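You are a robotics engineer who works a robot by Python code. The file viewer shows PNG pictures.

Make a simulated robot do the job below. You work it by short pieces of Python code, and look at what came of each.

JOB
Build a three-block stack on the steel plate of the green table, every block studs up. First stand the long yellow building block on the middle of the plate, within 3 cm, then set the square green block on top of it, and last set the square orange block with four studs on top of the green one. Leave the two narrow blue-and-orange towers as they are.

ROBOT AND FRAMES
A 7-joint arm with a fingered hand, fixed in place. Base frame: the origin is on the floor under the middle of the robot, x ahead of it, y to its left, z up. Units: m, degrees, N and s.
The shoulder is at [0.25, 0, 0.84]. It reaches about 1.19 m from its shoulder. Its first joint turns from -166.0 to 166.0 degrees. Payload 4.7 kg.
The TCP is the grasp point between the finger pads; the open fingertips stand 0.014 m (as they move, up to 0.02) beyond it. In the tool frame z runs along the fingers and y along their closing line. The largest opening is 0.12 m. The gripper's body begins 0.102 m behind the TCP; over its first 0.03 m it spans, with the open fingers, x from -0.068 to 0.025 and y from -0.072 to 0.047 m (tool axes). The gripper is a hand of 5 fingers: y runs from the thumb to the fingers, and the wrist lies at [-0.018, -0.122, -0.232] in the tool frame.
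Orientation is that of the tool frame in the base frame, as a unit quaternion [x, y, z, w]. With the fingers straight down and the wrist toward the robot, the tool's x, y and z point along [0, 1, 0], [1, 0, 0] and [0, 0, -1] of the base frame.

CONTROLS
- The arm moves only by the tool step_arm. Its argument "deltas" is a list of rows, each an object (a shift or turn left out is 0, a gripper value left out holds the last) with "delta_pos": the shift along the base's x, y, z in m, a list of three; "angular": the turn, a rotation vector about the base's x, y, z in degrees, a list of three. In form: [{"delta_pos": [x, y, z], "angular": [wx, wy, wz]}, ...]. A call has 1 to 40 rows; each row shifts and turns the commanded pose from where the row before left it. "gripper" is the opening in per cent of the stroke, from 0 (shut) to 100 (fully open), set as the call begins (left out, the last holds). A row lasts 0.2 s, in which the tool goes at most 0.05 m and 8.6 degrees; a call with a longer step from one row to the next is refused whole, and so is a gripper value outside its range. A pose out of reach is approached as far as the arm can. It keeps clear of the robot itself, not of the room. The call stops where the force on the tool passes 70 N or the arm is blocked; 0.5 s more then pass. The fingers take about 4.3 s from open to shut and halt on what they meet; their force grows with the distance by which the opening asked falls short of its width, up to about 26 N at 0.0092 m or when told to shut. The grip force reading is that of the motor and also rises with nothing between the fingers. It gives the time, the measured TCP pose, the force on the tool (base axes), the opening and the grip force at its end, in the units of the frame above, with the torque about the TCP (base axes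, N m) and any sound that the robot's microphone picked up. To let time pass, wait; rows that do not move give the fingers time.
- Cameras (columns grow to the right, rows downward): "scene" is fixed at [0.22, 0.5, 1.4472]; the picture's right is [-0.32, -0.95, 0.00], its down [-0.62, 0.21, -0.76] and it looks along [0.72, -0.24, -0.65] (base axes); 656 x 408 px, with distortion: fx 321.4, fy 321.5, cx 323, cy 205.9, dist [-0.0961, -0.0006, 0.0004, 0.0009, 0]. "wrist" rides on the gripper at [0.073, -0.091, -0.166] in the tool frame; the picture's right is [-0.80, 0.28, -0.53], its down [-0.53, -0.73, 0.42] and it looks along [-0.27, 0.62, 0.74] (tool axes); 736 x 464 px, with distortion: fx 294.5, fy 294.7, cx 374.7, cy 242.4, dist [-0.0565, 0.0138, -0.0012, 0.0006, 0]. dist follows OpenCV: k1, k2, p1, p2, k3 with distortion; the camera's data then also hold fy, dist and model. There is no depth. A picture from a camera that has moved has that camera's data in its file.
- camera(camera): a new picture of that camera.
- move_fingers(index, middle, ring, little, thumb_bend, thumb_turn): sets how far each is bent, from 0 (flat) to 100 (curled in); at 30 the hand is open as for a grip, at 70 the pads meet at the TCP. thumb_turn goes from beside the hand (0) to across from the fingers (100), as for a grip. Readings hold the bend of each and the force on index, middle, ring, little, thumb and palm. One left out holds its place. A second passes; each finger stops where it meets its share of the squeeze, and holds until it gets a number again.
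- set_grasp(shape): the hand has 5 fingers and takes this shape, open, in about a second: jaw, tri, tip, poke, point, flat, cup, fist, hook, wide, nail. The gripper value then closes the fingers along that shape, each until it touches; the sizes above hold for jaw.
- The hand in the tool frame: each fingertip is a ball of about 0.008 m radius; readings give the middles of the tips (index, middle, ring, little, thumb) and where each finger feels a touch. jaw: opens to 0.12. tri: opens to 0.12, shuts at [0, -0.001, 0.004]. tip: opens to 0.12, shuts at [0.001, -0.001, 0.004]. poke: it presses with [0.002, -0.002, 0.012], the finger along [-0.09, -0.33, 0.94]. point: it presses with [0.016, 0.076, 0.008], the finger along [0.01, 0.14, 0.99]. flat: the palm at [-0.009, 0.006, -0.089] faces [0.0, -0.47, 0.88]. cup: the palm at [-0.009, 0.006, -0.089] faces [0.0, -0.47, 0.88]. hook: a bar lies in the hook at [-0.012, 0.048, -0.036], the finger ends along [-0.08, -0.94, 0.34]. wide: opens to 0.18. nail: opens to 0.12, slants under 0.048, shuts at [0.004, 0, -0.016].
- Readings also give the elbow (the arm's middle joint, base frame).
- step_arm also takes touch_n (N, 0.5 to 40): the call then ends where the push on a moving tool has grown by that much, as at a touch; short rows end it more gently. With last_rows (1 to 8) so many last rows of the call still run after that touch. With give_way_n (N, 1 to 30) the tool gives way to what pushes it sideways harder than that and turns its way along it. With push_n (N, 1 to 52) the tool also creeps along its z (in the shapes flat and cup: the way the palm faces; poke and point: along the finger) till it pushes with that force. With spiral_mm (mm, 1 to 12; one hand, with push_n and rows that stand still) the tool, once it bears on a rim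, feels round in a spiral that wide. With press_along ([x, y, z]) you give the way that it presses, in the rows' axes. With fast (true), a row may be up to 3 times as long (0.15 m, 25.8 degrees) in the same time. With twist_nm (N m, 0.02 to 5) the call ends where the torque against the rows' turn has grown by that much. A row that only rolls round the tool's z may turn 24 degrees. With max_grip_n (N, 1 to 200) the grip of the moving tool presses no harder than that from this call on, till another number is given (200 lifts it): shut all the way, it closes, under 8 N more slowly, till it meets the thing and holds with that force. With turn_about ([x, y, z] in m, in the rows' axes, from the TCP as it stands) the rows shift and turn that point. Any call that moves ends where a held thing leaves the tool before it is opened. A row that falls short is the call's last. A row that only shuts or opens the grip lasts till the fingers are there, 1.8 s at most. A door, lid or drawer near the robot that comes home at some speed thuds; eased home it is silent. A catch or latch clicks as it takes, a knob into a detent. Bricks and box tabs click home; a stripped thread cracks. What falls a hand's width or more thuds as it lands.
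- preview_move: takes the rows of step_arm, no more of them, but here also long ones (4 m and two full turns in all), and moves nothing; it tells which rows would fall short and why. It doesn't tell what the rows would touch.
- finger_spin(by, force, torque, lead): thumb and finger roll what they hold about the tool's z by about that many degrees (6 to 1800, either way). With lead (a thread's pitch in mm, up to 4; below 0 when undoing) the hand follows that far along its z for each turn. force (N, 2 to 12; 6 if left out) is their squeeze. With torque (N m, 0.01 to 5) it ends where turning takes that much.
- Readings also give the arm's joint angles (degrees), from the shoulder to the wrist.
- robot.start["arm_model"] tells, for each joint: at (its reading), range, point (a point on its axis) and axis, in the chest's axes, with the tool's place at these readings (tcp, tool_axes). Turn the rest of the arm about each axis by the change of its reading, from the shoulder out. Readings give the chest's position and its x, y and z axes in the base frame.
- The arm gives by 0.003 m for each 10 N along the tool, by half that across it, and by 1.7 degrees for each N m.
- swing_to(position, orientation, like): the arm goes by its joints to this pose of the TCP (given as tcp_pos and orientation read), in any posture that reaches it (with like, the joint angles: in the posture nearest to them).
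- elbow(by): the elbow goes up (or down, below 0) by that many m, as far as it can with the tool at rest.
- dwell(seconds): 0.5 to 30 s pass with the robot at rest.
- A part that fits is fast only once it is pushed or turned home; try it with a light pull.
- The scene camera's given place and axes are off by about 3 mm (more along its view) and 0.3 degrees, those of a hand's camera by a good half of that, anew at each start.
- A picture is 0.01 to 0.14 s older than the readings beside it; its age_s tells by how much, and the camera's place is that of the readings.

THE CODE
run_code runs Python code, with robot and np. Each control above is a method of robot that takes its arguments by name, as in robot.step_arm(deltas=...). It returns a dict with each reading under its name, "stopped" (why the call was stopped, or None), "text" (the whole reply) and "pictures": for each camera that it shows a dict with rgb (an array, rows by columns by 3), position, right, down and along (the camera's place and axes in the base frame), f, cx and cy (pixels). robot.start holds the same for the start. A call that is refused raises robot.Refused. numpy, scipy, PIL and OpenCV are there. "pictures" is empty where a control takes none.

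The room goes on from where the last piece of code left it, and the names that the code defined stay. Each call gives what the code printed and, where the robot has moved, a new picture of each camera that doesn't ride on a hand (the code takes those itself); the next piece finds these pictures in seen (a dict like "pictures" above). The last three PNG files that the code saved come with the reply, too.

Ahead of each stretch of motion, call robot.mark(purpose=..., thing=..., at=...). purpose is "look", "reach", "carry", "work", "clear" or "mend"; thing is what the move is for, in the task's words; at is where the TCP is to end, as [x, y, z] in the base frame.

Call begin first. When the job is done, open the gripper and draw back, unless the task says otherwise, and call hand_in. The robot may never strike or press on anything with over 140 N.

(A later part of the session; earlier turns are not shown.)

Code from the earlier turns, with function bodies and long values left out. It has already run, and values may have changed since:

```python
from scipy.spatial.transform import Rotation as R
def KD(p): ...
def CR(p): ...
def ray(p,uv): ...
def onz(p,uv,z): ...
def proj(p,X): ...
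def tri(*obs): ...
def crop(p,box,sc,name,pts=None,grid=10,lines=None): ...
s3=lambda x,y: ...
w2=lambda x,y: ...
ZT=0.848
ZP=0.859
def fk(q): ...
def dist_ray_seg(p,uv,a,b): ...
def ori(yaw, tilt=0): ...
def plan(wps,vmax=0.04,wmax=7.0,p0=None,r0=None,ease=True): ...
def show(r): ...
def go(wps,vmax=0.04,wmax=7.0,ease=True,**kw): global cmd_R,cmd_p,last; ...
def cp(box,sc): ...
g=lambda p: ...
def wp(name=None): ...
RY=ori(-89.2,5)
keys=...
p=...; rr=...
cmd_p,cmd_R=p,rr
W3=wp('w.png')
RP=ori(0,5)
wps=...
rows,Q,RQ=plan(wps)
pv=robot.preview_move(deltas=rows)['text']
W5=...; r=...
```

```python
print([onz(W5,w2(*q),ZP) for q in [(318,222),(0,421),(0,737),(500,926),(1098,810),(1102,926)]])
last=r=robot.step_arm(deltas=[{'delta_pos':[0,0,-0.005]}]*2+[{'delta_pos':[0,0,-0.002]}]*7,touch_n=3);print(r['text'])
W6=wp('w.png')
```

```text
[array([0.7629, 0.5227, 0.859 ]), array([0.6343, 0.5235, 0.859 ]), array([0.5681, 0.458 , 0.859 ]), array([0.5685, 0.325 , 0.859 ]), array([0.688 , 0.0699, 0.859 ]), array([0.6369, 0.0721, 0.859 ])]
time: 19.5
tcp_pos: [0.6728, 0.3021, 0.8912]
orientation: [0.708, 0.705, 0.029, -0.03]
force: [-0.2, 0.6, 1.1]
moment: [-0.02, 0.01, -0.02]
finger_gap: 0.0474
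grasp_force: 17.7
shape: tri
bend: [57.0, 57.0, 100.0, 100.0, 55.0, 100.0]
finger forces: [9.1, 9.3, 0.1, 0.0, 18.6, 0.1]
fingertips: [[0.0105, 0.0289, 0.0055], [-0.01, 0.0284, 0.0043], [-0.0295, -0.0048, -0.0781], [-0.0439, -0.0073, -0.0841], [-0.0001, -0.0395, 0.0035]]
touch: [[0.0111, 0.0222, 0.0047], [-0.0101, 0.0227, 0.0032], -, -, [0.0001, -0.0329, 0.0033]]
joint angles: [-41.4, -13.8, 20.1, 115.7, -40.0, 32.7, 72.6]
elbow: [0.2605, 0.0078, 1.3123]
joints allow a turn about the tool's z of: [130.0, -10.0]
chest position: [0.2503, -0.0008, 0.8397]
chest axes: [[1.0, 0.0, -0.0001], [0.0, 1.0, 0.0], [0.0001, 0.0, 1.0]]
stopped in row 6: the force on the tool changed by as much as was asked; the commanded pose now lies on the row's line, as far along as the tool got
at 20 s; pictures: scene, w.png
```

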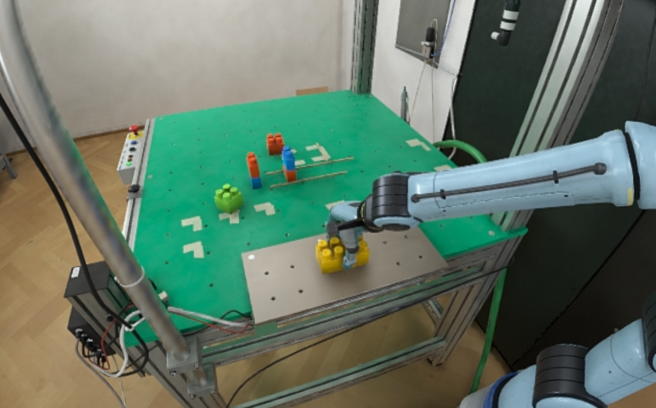

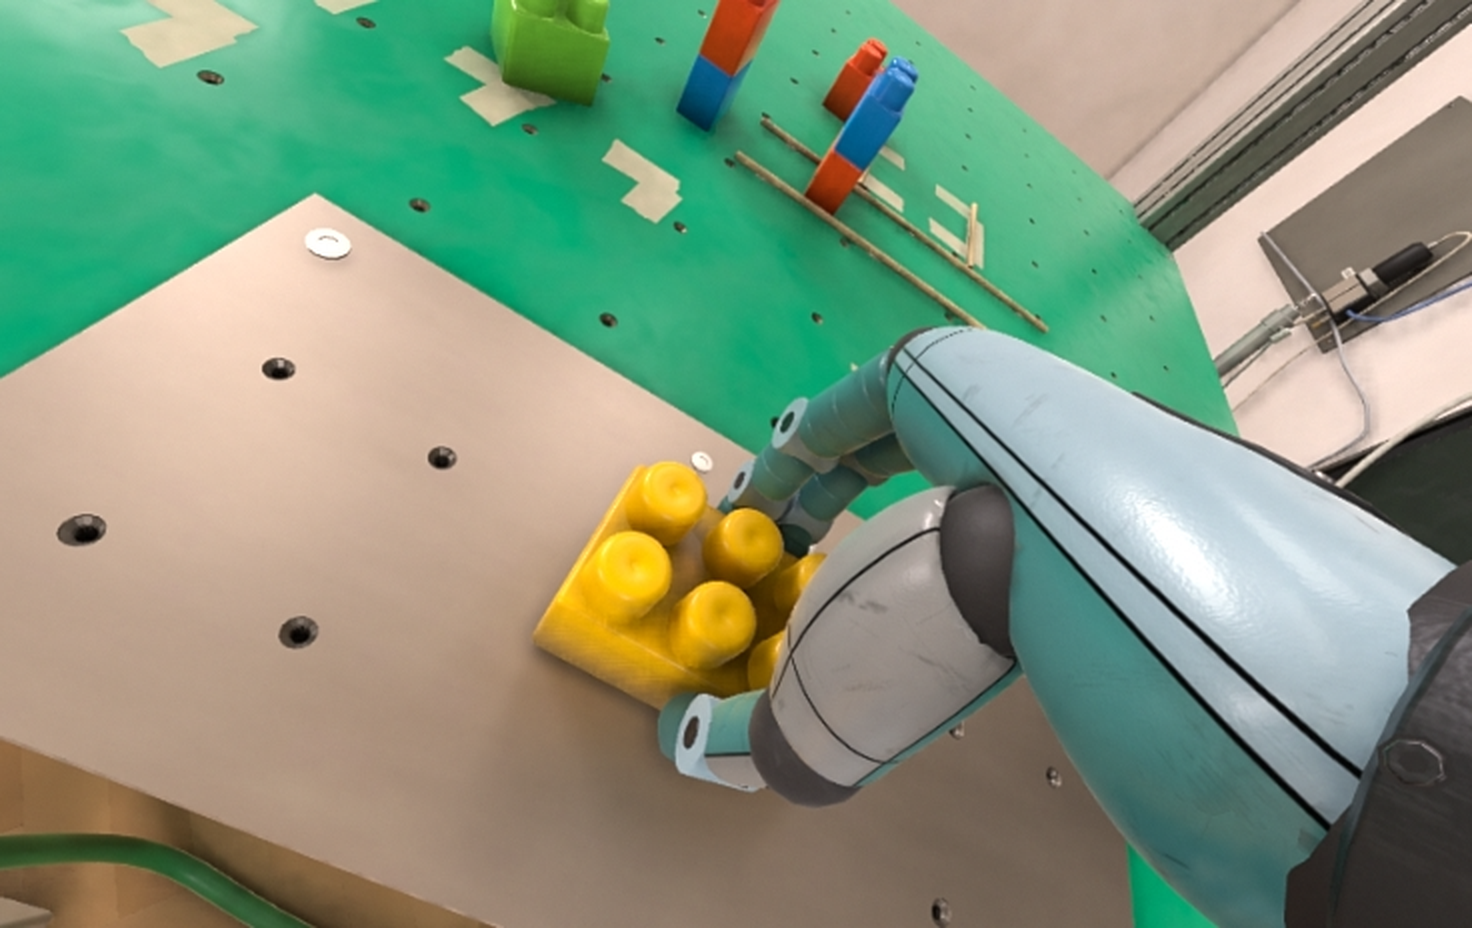

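```python
print([onz(W5,w2(*q),ZT) for q in [(499,105),(586,126)]])
cmd_p=np.array([0.672,0.300,0.890])
robot.mark(purpose='clear',thing='long yellow building block',at=[0.672,0.300,0.95])
last=r=robot.step_arm(deltas=[{'delta_pos':[0,0,0]}],gripper=70);show(r)
W7=wp()
if r['finger_gap']>0.075:
    robot.mark(purpose='reach',thing='square green block',at=[0.969,0.535,0.876])
    RG=ori(39.6,0)
    wps=[((0.673,0.301,0.945),RP),((0.76,0.37,0.995),ori(14,3)),((0.91,0.49,0.985),ori(35,0)),((0.962,0.529,0.94),RG)]
    rows,Q,RQ=plan(wps);pv=robot.preview_move(deltas=rows)['text'];print(len(rows),pv)
    if pv.startswith('every'):
        r=go(wps);print(r['text'])
        W8=wp('w.png')
```

```text
[array([0.9264, 0.5336, 0.848 ]), array([0.9607, 0.491 , 0.848 ])]
{'stopped': None, 'time': 21.5, 'tcp_pos': [0.6728, 0.3021, 0.8909], 'orientation': [0.708, 0.705, 0.028, -0.031], 'force': [-0.5, -0.3, 0.0], 'moment': [0.03, 0.02, 0.01], 'finger_gap': 0.0827, 'grasp_force': 0.1, 'finger forces': [0.1, 0.0, 0.1, 0.0, 0.0, 0.1], 'joint angles': [-41.4, -13.7, 20.2, 115.7, -40.0, 32.7, 72.6], 'elbow': [0.2605, 0.0078, 1.3123]}
13 every row is in reach
fingertips at the last pose, as now bent (base frame): [[0.995, 0.569, 0.935], [1.007, 0.554, 0.935], [0.975, 0.502, 1.007], [0.983, 0.491, 1.015], [0.922, 0.497, 0.938]]
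{'stopped': None, 'time': 24.6, 'tcp_pos': [0.9621, 0.5304, 0.943], 'orientation': [0.427, 0.904, -0.004, -0.001], 'force': [-0.7, 0.9, 0.3], 'moment': [0.01, 0.0, -0.01], 'finger_gap': 0.0827, 'grasp_force': 0.1, 'finger forces': [0.0, 0.0, 0.0, 0.1, 0.0, 0.0], 'joint angles': [-34.9, 36.2, 3.9, 58.1, 3.7, 45.3, -6.4], 'elbow': [0.5237, 0.1917, 1.1947]}
err [0.0001 0.0014 0.003 ] [-0.366   0.2989 -0.167 ]
time: 24.6
tcp_pos: [0.9621, 0.5304, 0.943]
orientation: [0.427, 0.904, -0.004, -0.001]
force: [-0.7, 0.9, 0.3]
moment: [0.01, 0.0, -0.01]
finger_gap: 0.0827
grasp_force: 0.1
shape: tri
bend: [42.0, 42.0, 95.0, 96.0, 43.0, 99.0]
finger forces: [0.0, 0.0, 0.0, 0.1, 0.0, 0.0]
fingertips: [[0.0106, 0.05, 0.005], [-0.0104, 0.0496, 0.0058], [-0.0304, -0.008, -0.0659], [-0.0435, -0.0101, -0.0734], [0.0002, -0.0524, 0.0028]]
joint angles: [-34.9, 36.2, 3.9, 58.1, 3.7, 45.3, -6.4]
elbow: [0.5237, 0.1917, 1.1947]
joints allow a turn about the tool's z of: [80.0, -60.0]
chest position: [0.2503, -0.0007, 0.8397]
chest axes: [[1.0, 0.0, -0.0001], [0.0, 1.0, -0.0001], [0.0001, 0.0001, 1.0]]
at 25 s; pictures: scene, w.png
```

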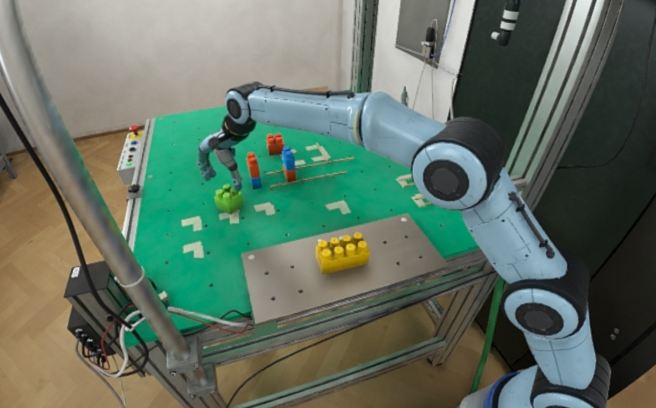

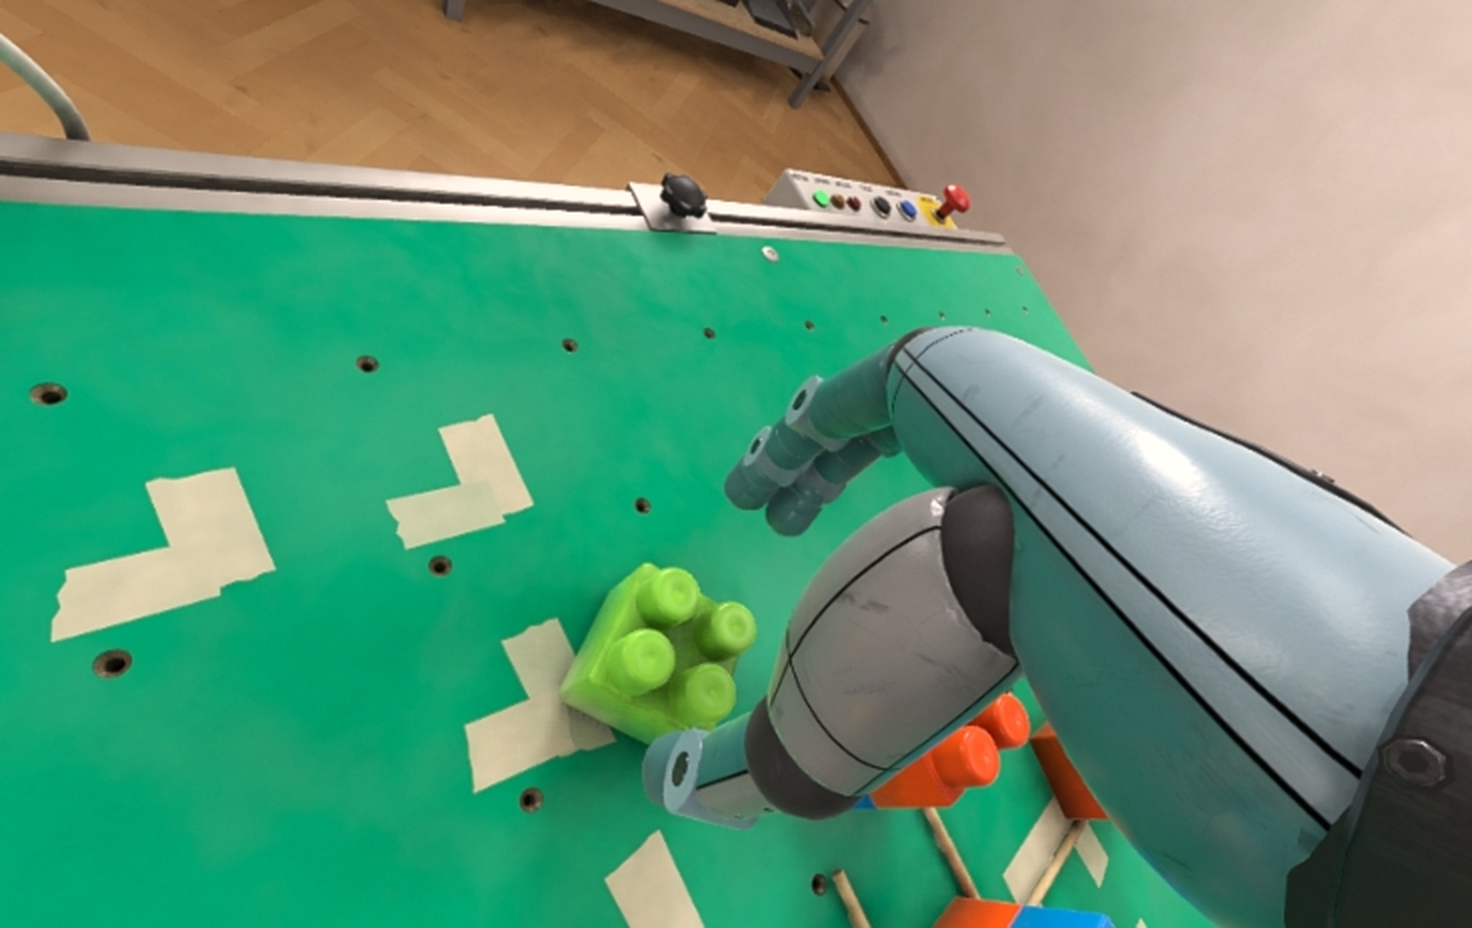

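```python
S3=seen['scene']
crop(W8,(270,272,390,382),9,'a.png'); crop(W7,(258,220,420,372),7,'b.png'); crop(W5,(235,0,310,70),14,'c.png')
```

```text
at 25 s; pictures: a.png, b.png, c.png
```

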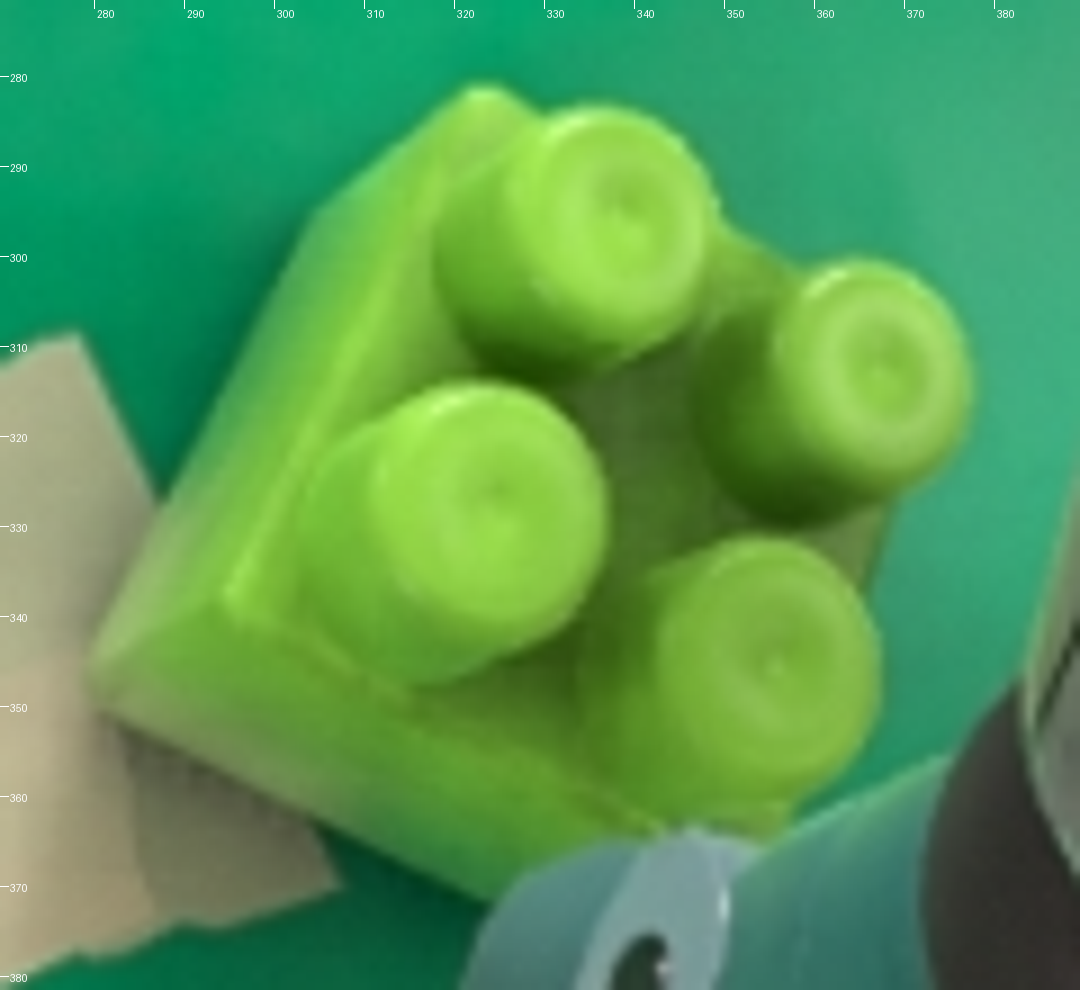

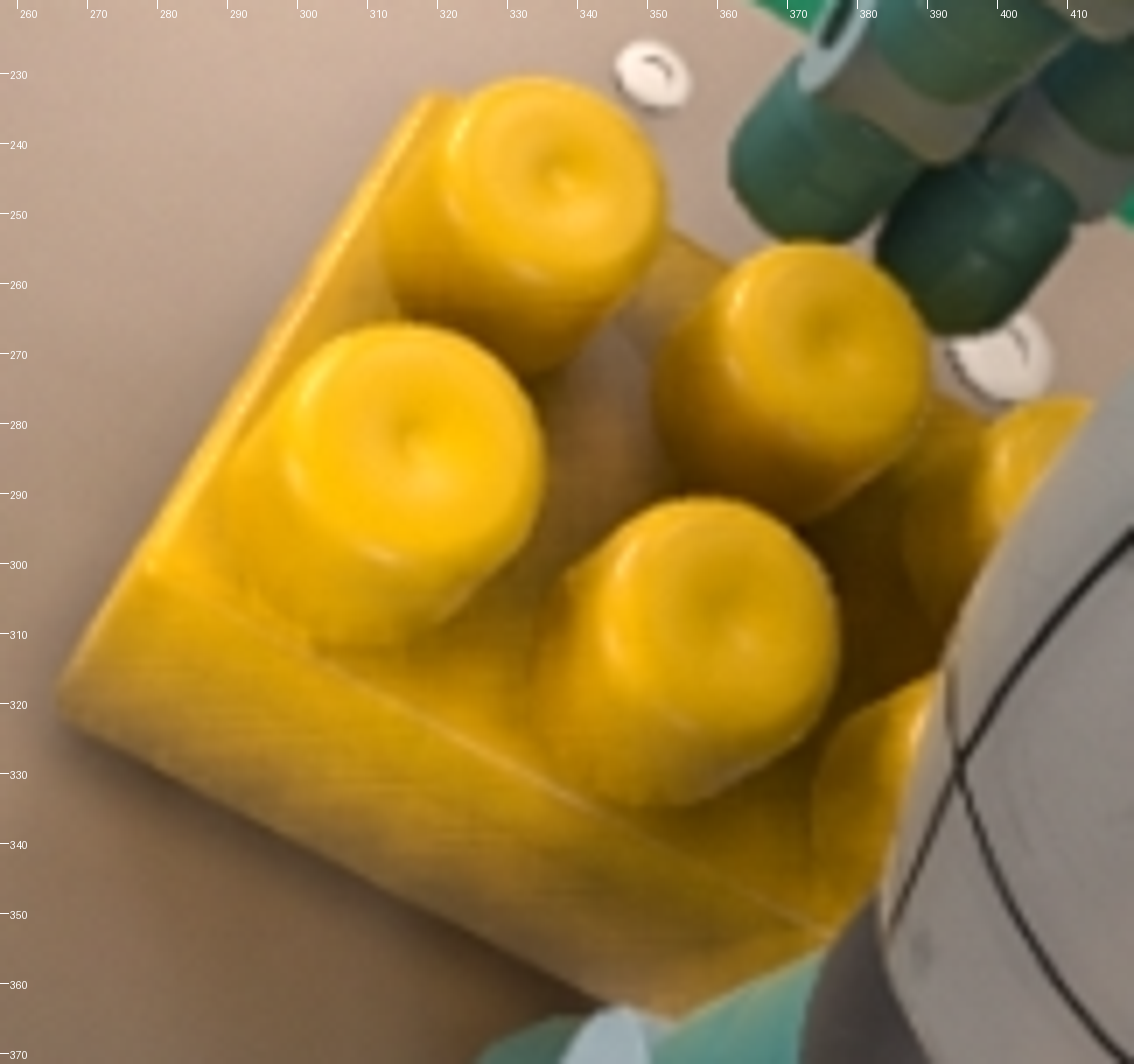

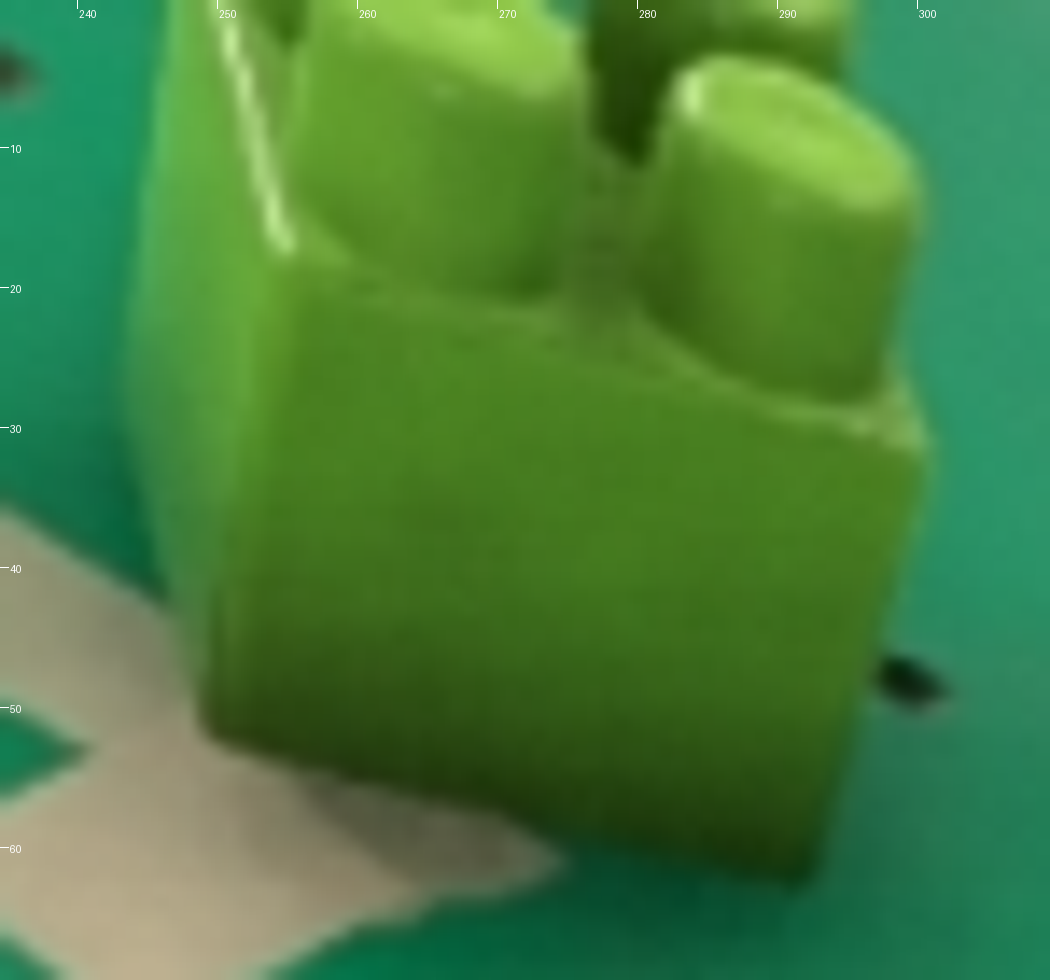

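```python
from scipy.optimize import least_squares
a=cp((270,272),9);b=cp((258,220),7);c=cp((235,0),14)
print([onz(W8,a(*q),0.906) for q in [(618,205),(877,368),(770,655),(495,500)]])
print('stud',tri((W8,a(770,655)),(W5,c(803,128))))
print('top corner',tri((W8,a(225,608)),(W5,c(285,255))),'bot',tri((W8,a(80,692)),(W5,c(208,742))))
print([onz(W7,b(*q),0.917) for q in [(555,178),(823,345),(722,615),(415,440)]], onz(W7,b(50,715),ZP))
# block frame: x = toward fingers (away from robot), y = left, z up, origin bottom centre
def fit(obs,x0,dims0=(0.0278,0.040,0.058)):
    def res(x):
        w,H,T=x[4:7];out=[]
        for p,uv,f in obs:
            X=R.from_euler('z',x[3],degrees=True).apply(f(w,H,T))+x[:3];out+=list(proj(p,X)[0]-uv)
        return np.array(out)
    s=least_squares(res,list(x0)+list(dims0),x_scale=[.001]*3+[1]+[.001]*3);return s.x,s.fun
st=lambda i,j:(lambda w,H,T:[i*.014,j*.014,T])
co=lambda i,j,k,e=0:(lambda w,H,T:[i*w,j*(w+e),k*H])
print(fit([(W8,a(618,205),st(1,1)),(W8,a(877,368),st(1,-1)),(W8,a(770,655),st(-1,-1)),(W8,a(495,500),st(-1,1)),(W8,a(222,610),co(-1,1,1)),(W8,a(78,694),co(-1,1,0)),(W8,a(480,78),co(1,1,1)),(W8,a(318,205),co(1,1,0))],[.965,.53,.848,39]))
print(fit([(W7,b(555,178),st(1,3)),(W7,b(823,345),st(1,1)),(W7,b(722,615),st(-1,1)),(W7,b(415,440),st(-1,3)),(W7,b(143,565),co(-1,1,1,.028)),(W7,b(48,715),co(-1,1,0,.028)),(W7,b(432,82),co(1,1,1,.028))],[.667,.30,.859,0]))
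```

```text
[array([0.9627, 0.5492, 0.906 ]), array([0.9798, 0.5267, 0.906 ]), array([0.9578, 0.5096, 0.906 ]), array([0.941, 0.531, 0.906])]
stud (array([0.9582, 0.5088, 0.9066]), [np.float64(0.0010883664862860079), np.float64(0.0010883664862861228)])
top corner (array([0.9231, 0.5322, 0.891 ]), [np.float64(0.0006658981789133157), np.float64(0.00066589817891338)]) bot (array([0.922 , 0.5318, 0.8504]), [np.float64(0.0005167075833915809), np.float64(0.0005167075833914641)])
[array([0.6823, 0.3429, 0.917 ]), array([0.6808, 0.3153, 0.917 ]), array([0.6533, 0.3158, 0.917 ]), array([0.6544, 0.3439, 0.917 ])] [0.6408 0.357  0.859 ]
(array([ 0.9608,  0.529 ,  0.8459, 39.2839,  0.0269,  0.0435,  0.0592]), array([-0.115 ,  0.7974,  0.0004, -0.4573,  0.678 ,  0.0006, -0.2762,
        0.2277, -0.1197,  0.0184, -0.1979, -0.7373, -0.0987, -0.2627,
        0.1354,  0.3718]))
(array([ 0.6673,  0.3013,  0.8547, -1.7627,  0.027 ,  0.0464,  0.0616]), array([-0.1707,  0.336 ,  0.5285, -0.262 , -0.1542, -0.1786,  0.0661,
        0.329 , -0.0536, -0.2763, -0.0956, -0.0601, -0.118 ,  0.111 ]))
at 25 s; pictures: none, as the robot has not moved
```

```python
RG=ori(38.8,0)
robot.mark(purpose='reach',thing='square green block',at=[0.9635,0.5316,0.878])
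r=go([((0.9634,0.5305,0.91),RG),((0.9634,0.5305,0.875),RG)],vmax=0.02)
W9=wp('w.png')
if not r['stopped'] and max(r['finger forces'])<1:
    last=r=robot.step_arm(deltas=[{'delta_pos':[0,0,0]}],gripper=0,max_grip_n=200);print(r['text'])
    W10=wp('w2.png')
```

```text
{'stopped': None, 'time': 26.1, 'tcp_pos': [0.9626, 0.5313, 0.8756], 'orientation': [0.432, 0.902, -0.001, 0.0], 'force': [0.5, 0.4, 0.7], 'moment': [0.01, 0.0, -0.01], 'finger_gap': 0.0827, 'grasp_force': 0.0, 'finger forces': [0.0, 0.0, 0.0, 0.0, 0.0, 0.1], 'joint angles': [-35.1, 35.8, 7.5, 62.4, 3.7, 37.7, -6.1], 'elbow': [0.5292, 0.1941, 1.1849]}
err [-0.0008  0.0008  0.0006] [-0.1033  0.0495  0.0172]
time: 28.3
tcp_pos: [0.9626, 0.5312, 0.8756]
orientation: [0.432, 0.902, -0.002, 0.0]
force: [0.5, -0.3, -0.5]
mean force: [-0.15, -0.17, 0.06]
moment: [-0.03, 0.0, 0.01]
finger_gap: 0.0472
grasp_force: 26.1
shape: tri
bend: [54.0, 54.0, 100.0, 100.0, 55.0, 100.0]
finger forces: [11.4, 12.5, 0.0, 0.1, 23.8, 0.0]
fingertips: [[0.0097, 0.0321, 0.004], [-0.0107, 0.0313, 0.0035], [-0.0293, -0.0082, -0.0743], [-0.0429, -0.0081, -0.0805], [0.0003, -0.0344, 0.004]]
touch: [[0.0094, 0.0268, 0.005], [-0.0103, 0.0271, 0.0049], -, -, [0.0, -0.0293, 0.0028]]
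joint angles: [-35.1, 35.8, 7.5, 62.4, 3.7, 37.7, -6.1]
elbow: [0.5292, 0.1941, 1.1849]
joints allow a turn about the tool's z of: [90.0, -70.0]
chest position: [0.2503, -0.0007, 0.8397]
chest axes: [[1.0, 0.0, -0.0001], [0.0, 1.0, -0.0001], [0.0001, 0.0001, 1.0]]
at 28 s; pictures: scene, w.png, w2.png
```

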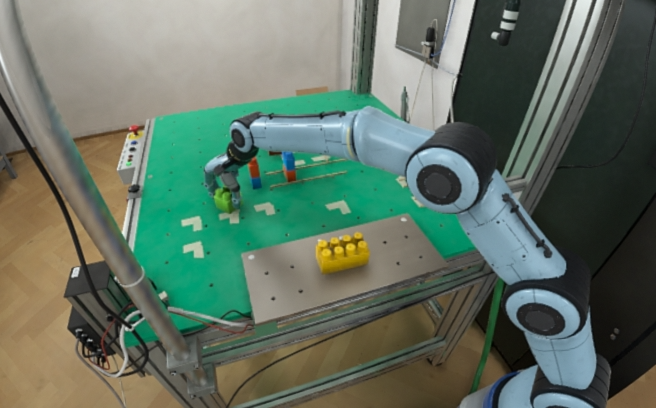

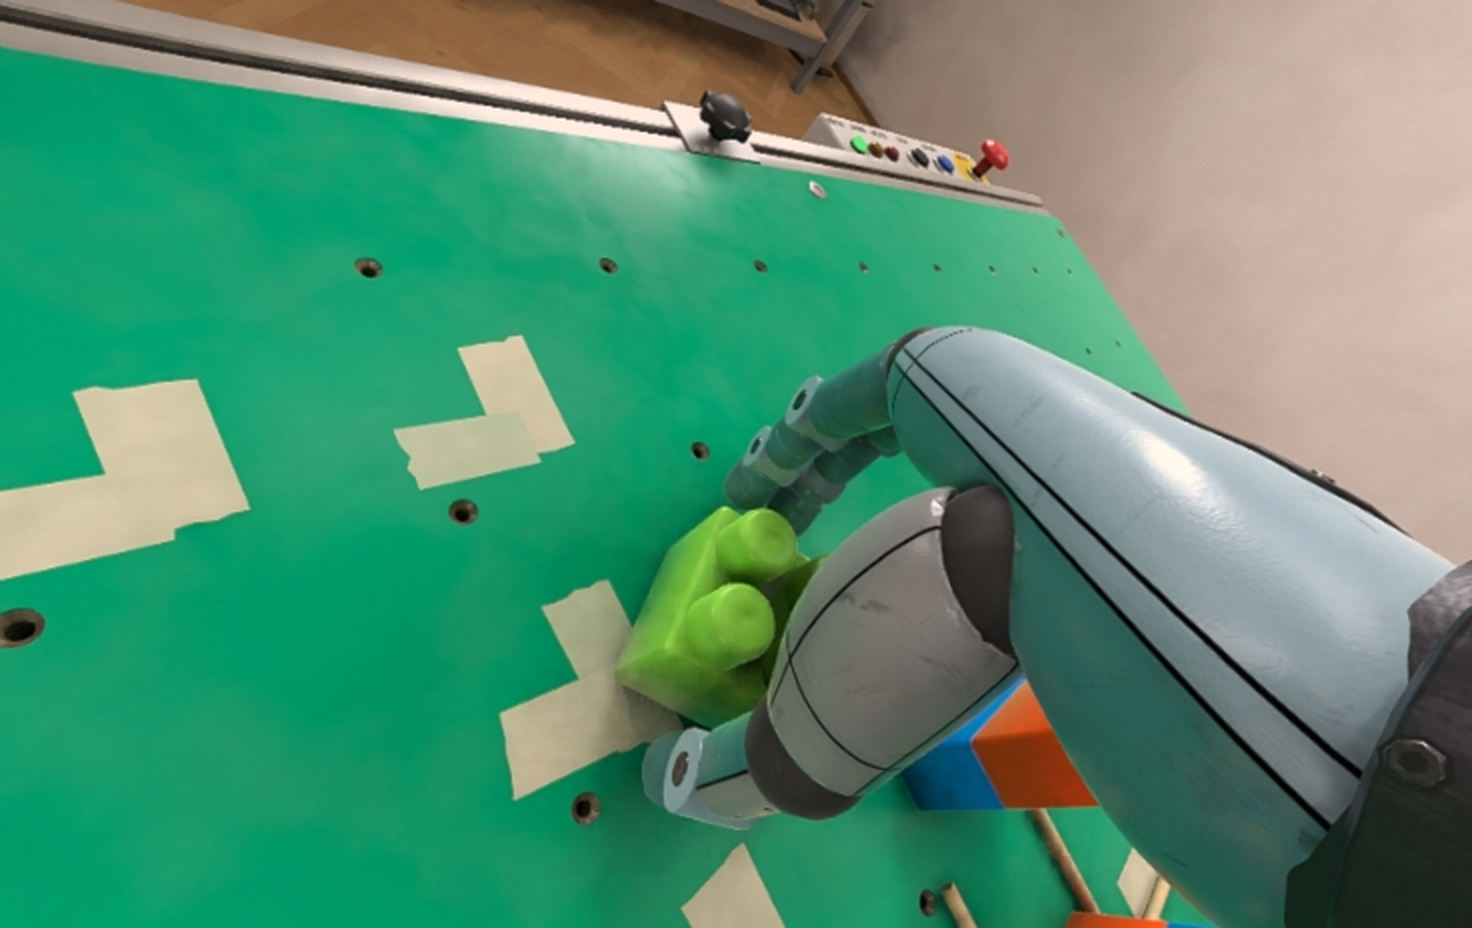

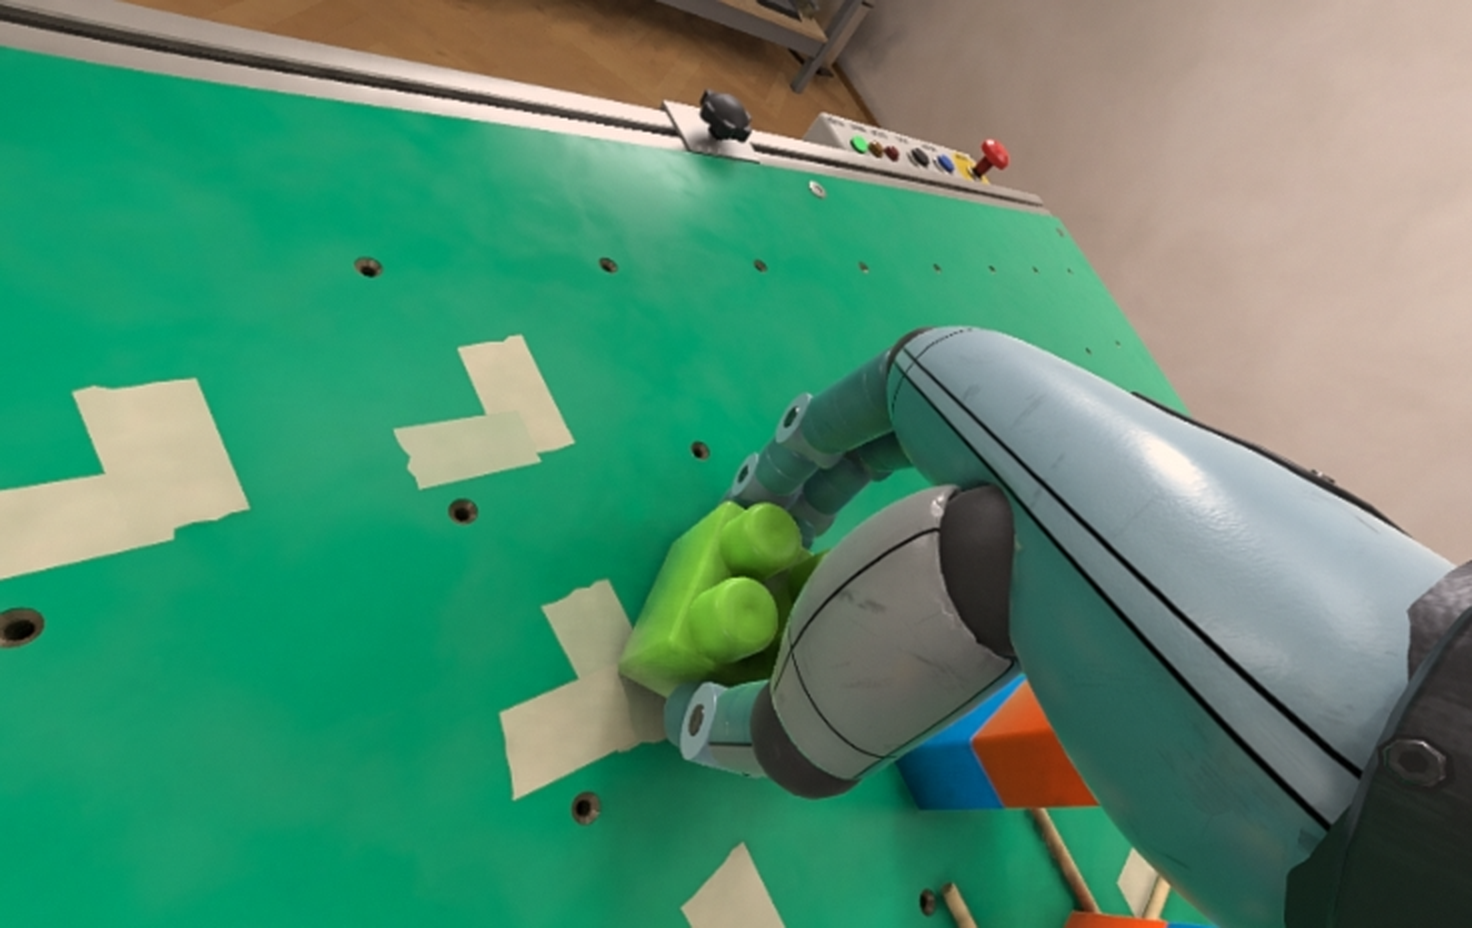

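```python
robot.mark(purpose='carry',thing='square green block',at=[0.668,0.301,0.930])
RS=ori(-1.5,0)
wps=[((0.958,0.527,0.925),RG),((0.87,0.46,1.0),ori(26,0)),((0.72,0.34,1.005),ori(3,0)),((0.670,0.302,0.98),RS),((0.668,0.301,0.957),RS)]
rows,Q,RQ=plan(wps,0.035);pv=robot.preview_move(deltas=rows)['text'];print(len(rows),pv)
if pv.startswith('every'):
    r=go(wps,0.035);print(r['text'])
    W11=wp('w.png')
    S4=robot.camera(camera='scene')['pictures']['scene']
    crop(W11,(245,240,420,400),7,'a.png');crop(S4,(300,200,390,285),12,'b.png')
```

```text
15 every row is in reach
fingertips at the last pose, as now bent (base frame): [[0.701, 0.311, 0.954], [0.7, 0.291, 0.954], [0.66, 0.273, 1.032], [0.658, 0.259, 1.039], [0.633, 0.303, 0.954]]
{'stopped': None, 'time': 31.8, 'tcp_pos': [0.6678, 0.3006, 0.9549], 'orientation': [0.715, 0.699, -0.002, 0.002], 'force': [-0.4, 0.1, 0.4], 'moment': [0.05, -0.03, 0.02], 'finger_gap': 0.0471, 'grasp_force': 26.2, 'finger forces': [11.6, 12.3, 0.0, 0.0, 23.8, 0.1], 'joint angles': [-44.3, -14.3, 17.9, 109.3, -37.1, 45.9, 66.9], 'elbow': [0.2478, 0.0006, 1.317]}
err [-0.0002 -0.0004 -0.0021] [-0.3241  0.0042  0.2034]
time: 31.8
tcp_pos: [0.6678, 0.3006, 0.9549]
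orientation: [0.715, 0.699, -0.002, 0.002]
force: [-0.4, 0.1, 0.4]
moment: [0.05, -0.03, 0.02]
finger_gap: 0.0471
grasp_force: 26.2
shape: tri
bend: [54.0, 54.0, 100.0, 100.0, 55.0, 100.0]
finger forces: [11.6, 12.3, 0.0, 0.0, 23.8, 0.1]
fingertips: [[0.0097, 0.0321, 0.004], [-0.0107, 0.0313, 0.0035], [-0.03, -0.0068, -0.0768], [-0.0442, -0.0073, -0.0841], [0.0003, -0.0344, 0.004]]
touch: [[0.01, 0.027, 0.005], [-0.0094, 0.0273, 0.0048], -, -, [0.0, -0.0289, 0.0033]]
joint angles: [-44.3, -14.3, 17.9, 109.3, -37.1, 45.9, 66.9]
elbow: [0.2478, 0.0006, 1.317]
joints allow a turn about the tool's z of: [130.0, -30.0]
chest position: [0.2503, -0.0008, 0.8397]
chest axes: [[1.0, 0.0, -0.0001], [0.0, 1.0, -0.0001], [0.0001, 0.0001, 1.0]]
at 32 s; pictures: scene, w.png, a.png, b.png
```

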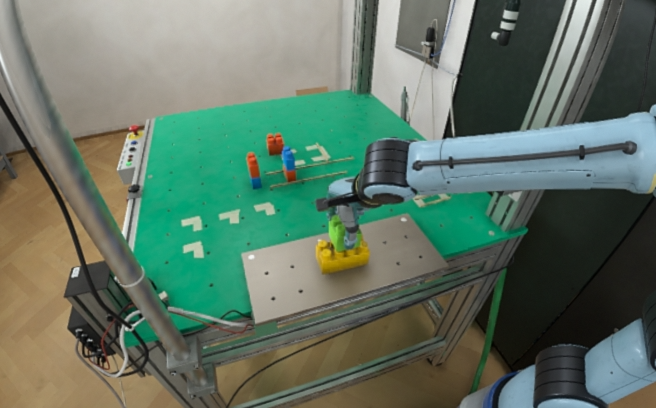

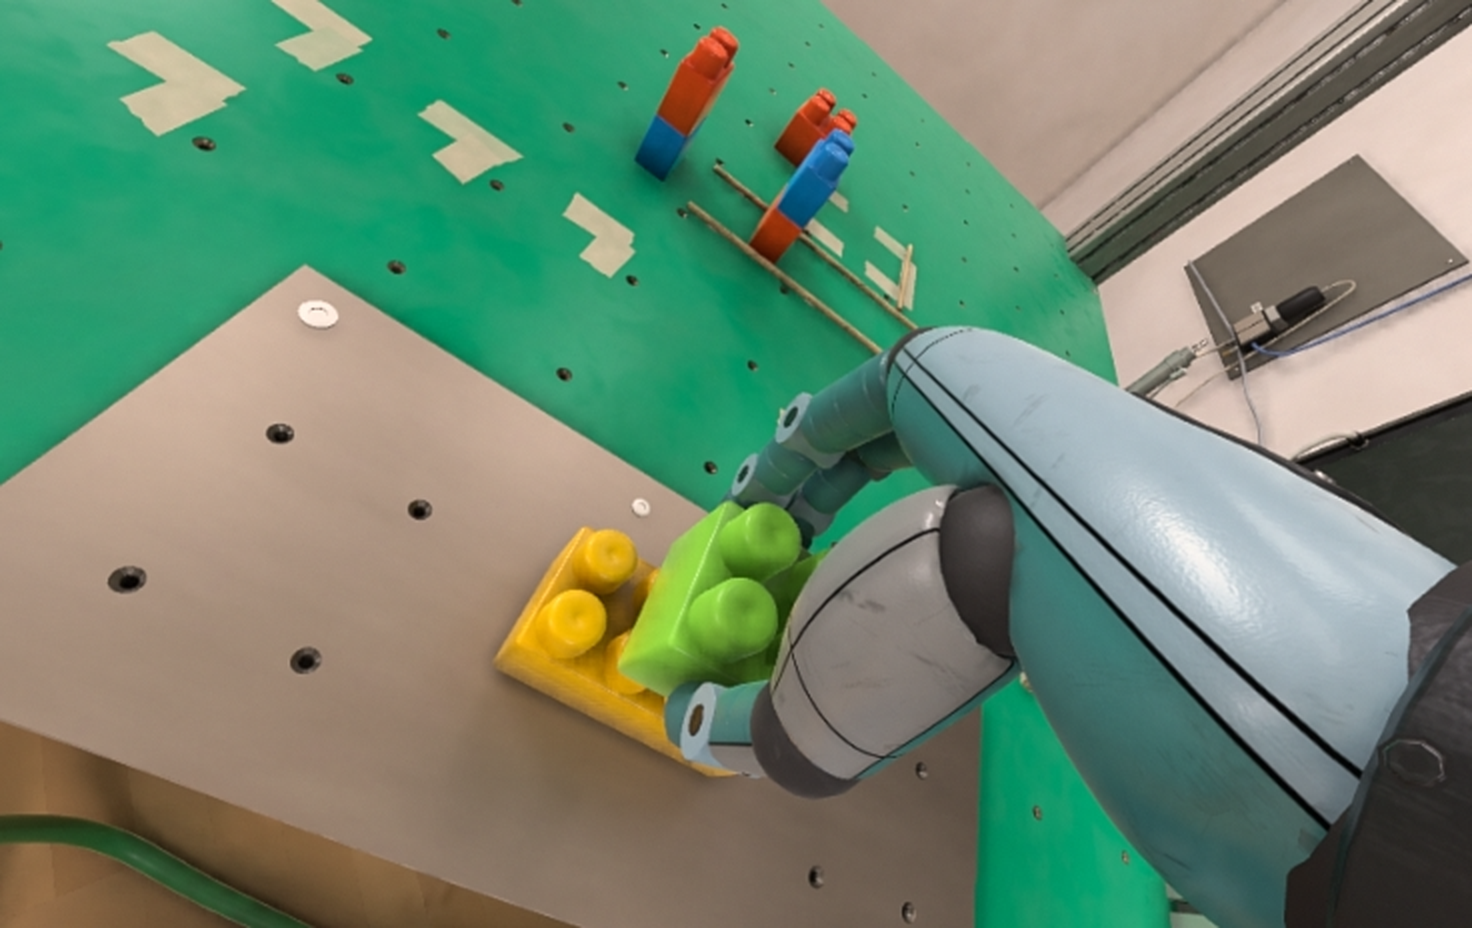

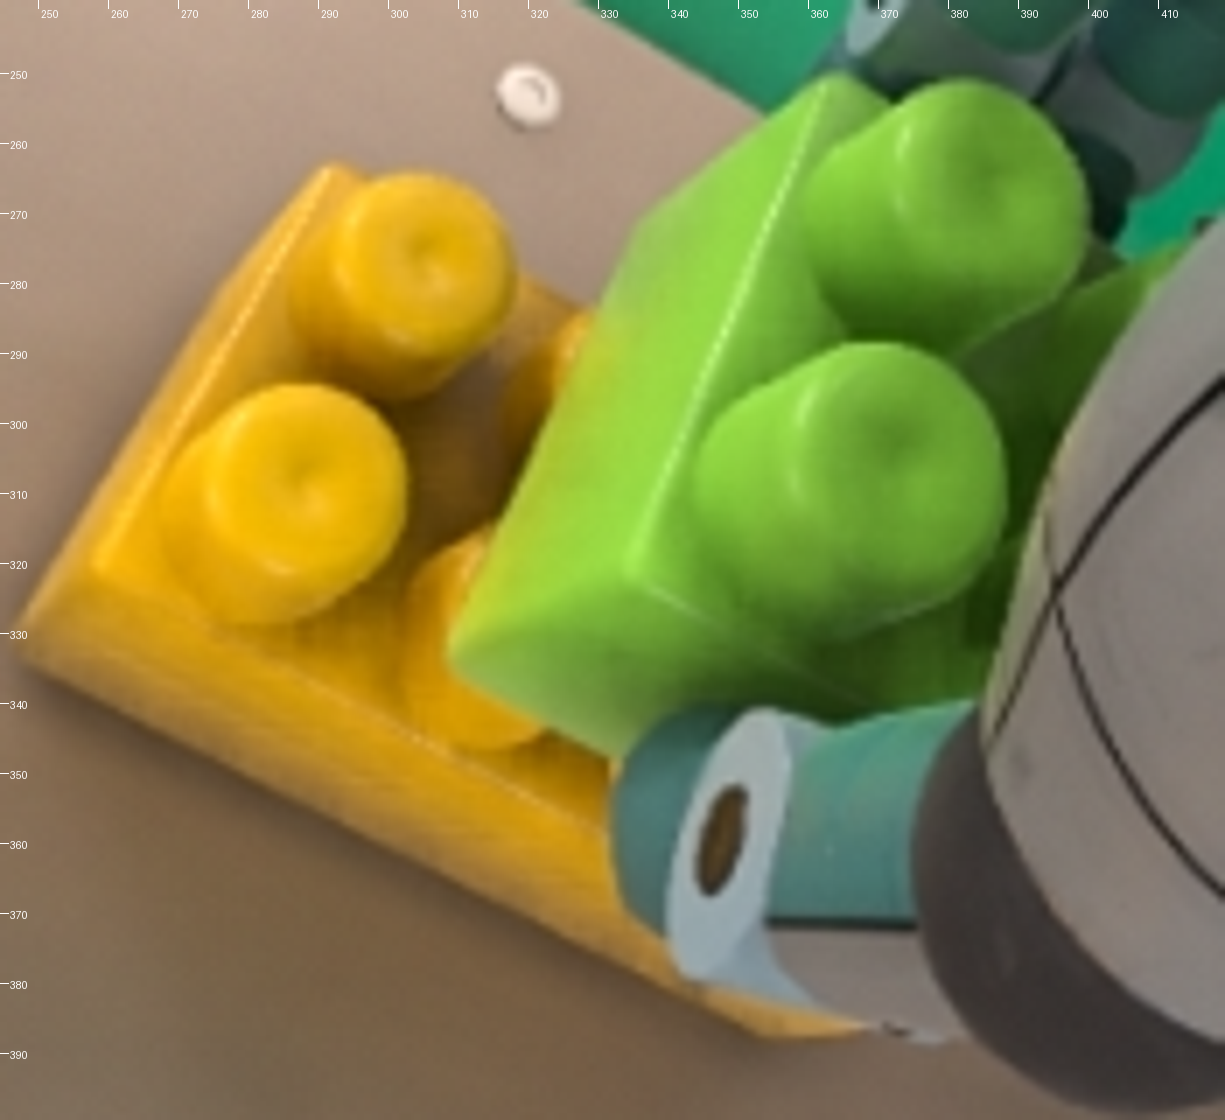

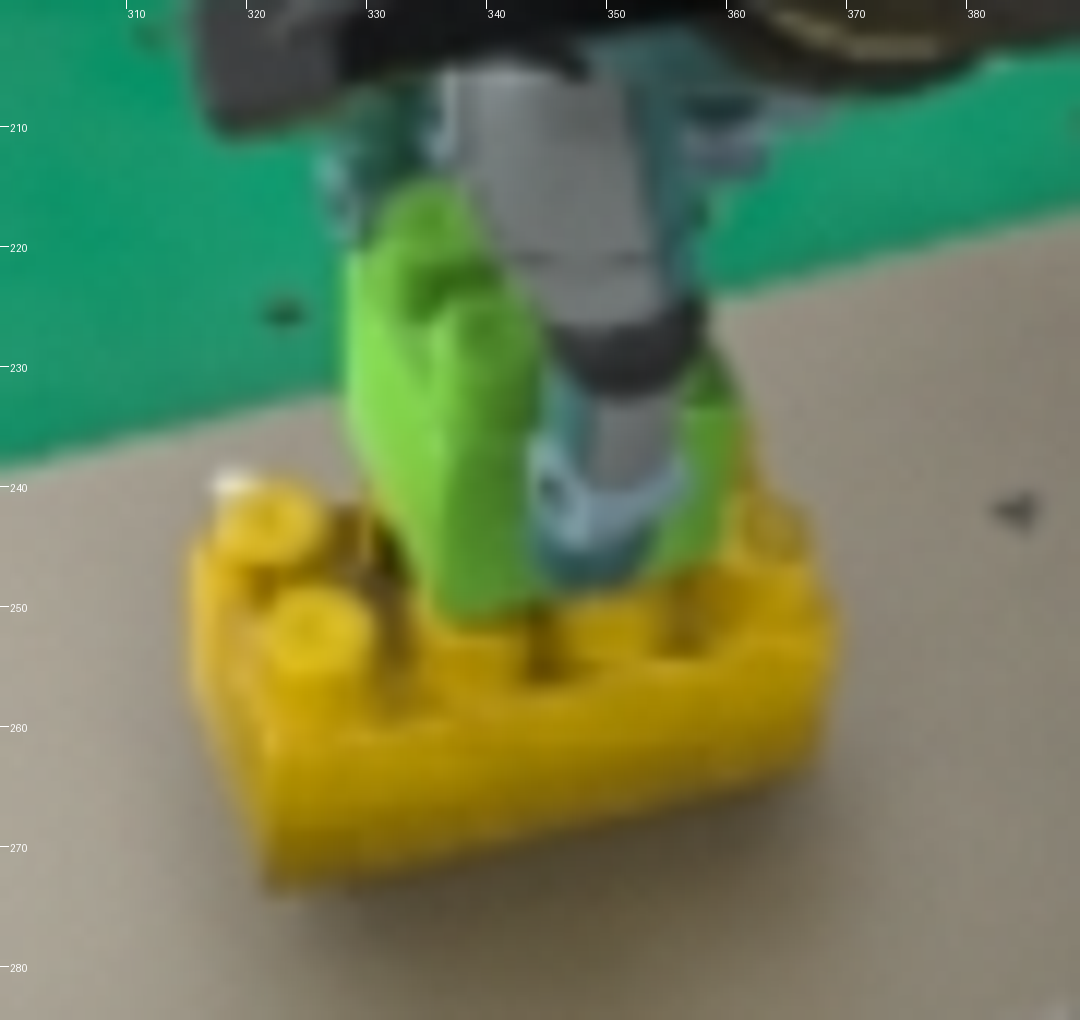

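```python
DIM=(0.0272,0.042,0.058)
def fit2(obs,x0,zs=0.0005,tilt=None,dims=DIM):
    def res(x):
        out=[];rr=R.from_euler('xyz',[x[4],x[5],x[3]],degrees=True)
        for p,uv,f in obs: out+=list((proj(p,rr.apply(f(*dims))+x[:3])[0]-uv)/0.5)
        t=tilt or 0.01
        return np.array(out+[(x[2]-x0[2])/zs,x[4]/t,x[5]/t])
    s=least_squares(res,list(x0)+[0,0],x_scale=[.001]*3+[1]*3);return s.x,np.round(s.fun*.5,1)
def wire(p,x,e=0,dims=DIM):
    w,H,T=dims;rr=R.from_euler('xyz',[x[4],x[5],x[3]],degrees=True);L=[]
    cs=[(w,w+e),(-w,w+e),(-w,-w-e),(w,-w-e),(w,w+e)]
    for z in (0,H): L.append([(u,v,z) for u,v in cs])
    for u,v in cs[:4]: L.append([(u,v,0),(u,v,H)])
    for i in (-1,1):
        for j in ((-1,1) if e==0 else (-3,-1,1,3)):
            L.append([(i*.014+.0105*np.cos(t),j*.014+.0105*np.sin(t),T-.002) for t in np.linspace(0,2*np.pi,25)])
    return [proj(p,rr.apply(l)+x[:3]) for l in L]
a=cp((245,240),7)
oy=[(W11,a(425,255),st(1,3)),(W11,a(310,478),st(-1,3)),(W11,a(92,570),co(-1,1,1,.028)),(W11,a(8,648),co(-1,1,0,.028)),(W11,a(328,155),co(1,1,1,.028)),(W11,a(222,283),co(1,1,0,.028)),(W11,a(765,1040),co(-1,-1,0,.028))]
og=[(W11,a(990,178),st(1,1)),(W11,a(897,460),st(-1,1)),(W11,a(625,582),co(-1,1,1)),(W11,a(437,665),co(-1,1,0)),(W11,a(830,62),co(1,1,1)),(W11,a(642,215),co(1,1,0))]
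for zs in (0.0001,0.002):
    xy,ry=fit2(oy,[.667,.301,.859,-1.8],zs);xg,rg=fit2(og,[.667,.301,.9273,-1.3],zs,tilt=1);print(xy,ry);print(xg,rg)
crop(W11,(245,240,420,400),7,'a.png',lines=wire(W11,xy,.028)+wire(W11,xg))
crop(S4,(300,200,390,285),12,'b.png',lines=wire(S4,xy,.028)+wire(S4,xg))
```

```text
[ 0.6673  0.3019  0.859  -1.9851  0.0006  0.0008] [ 0.   0.7 -0.6  0.3 -1.  -0.3 -0.4 -0.2  0.2  0.4  1.1 -1.   1.3 -0.3
 -0.1  0.   0. ]
[ 0.6677  0.299   0.9273 -0.62   -0.3368 -1.0111] [ 0.3  0.6  0.8  0.  -0.7 -0.7  0.4  0.3 -0.6  0.1 -0.1 -0.2  0.  -0.2
 -0.5]
[ 0.6676  0.3018  0.8581 -2.0201  0.0006  0.0009] [-0.1  0.8 -0.6  0.3 -0.9 -0.4 -0.3 -0.3  0.2  0.6  1.1 -0.9  1.  -0.5
 -0.2  0.   0. ]
[ 0.6677  0.299   0.9274 -0.6257 -0.3513 -1.0125] [ 0.3  0.6  0.8  0.  -0.8 -0.7  0.4  0.3 -0.6  0.1 -0.1 -0.3  0.  -0.2
 -0.5]
at 32 s; pictures: a.png, b.png
```

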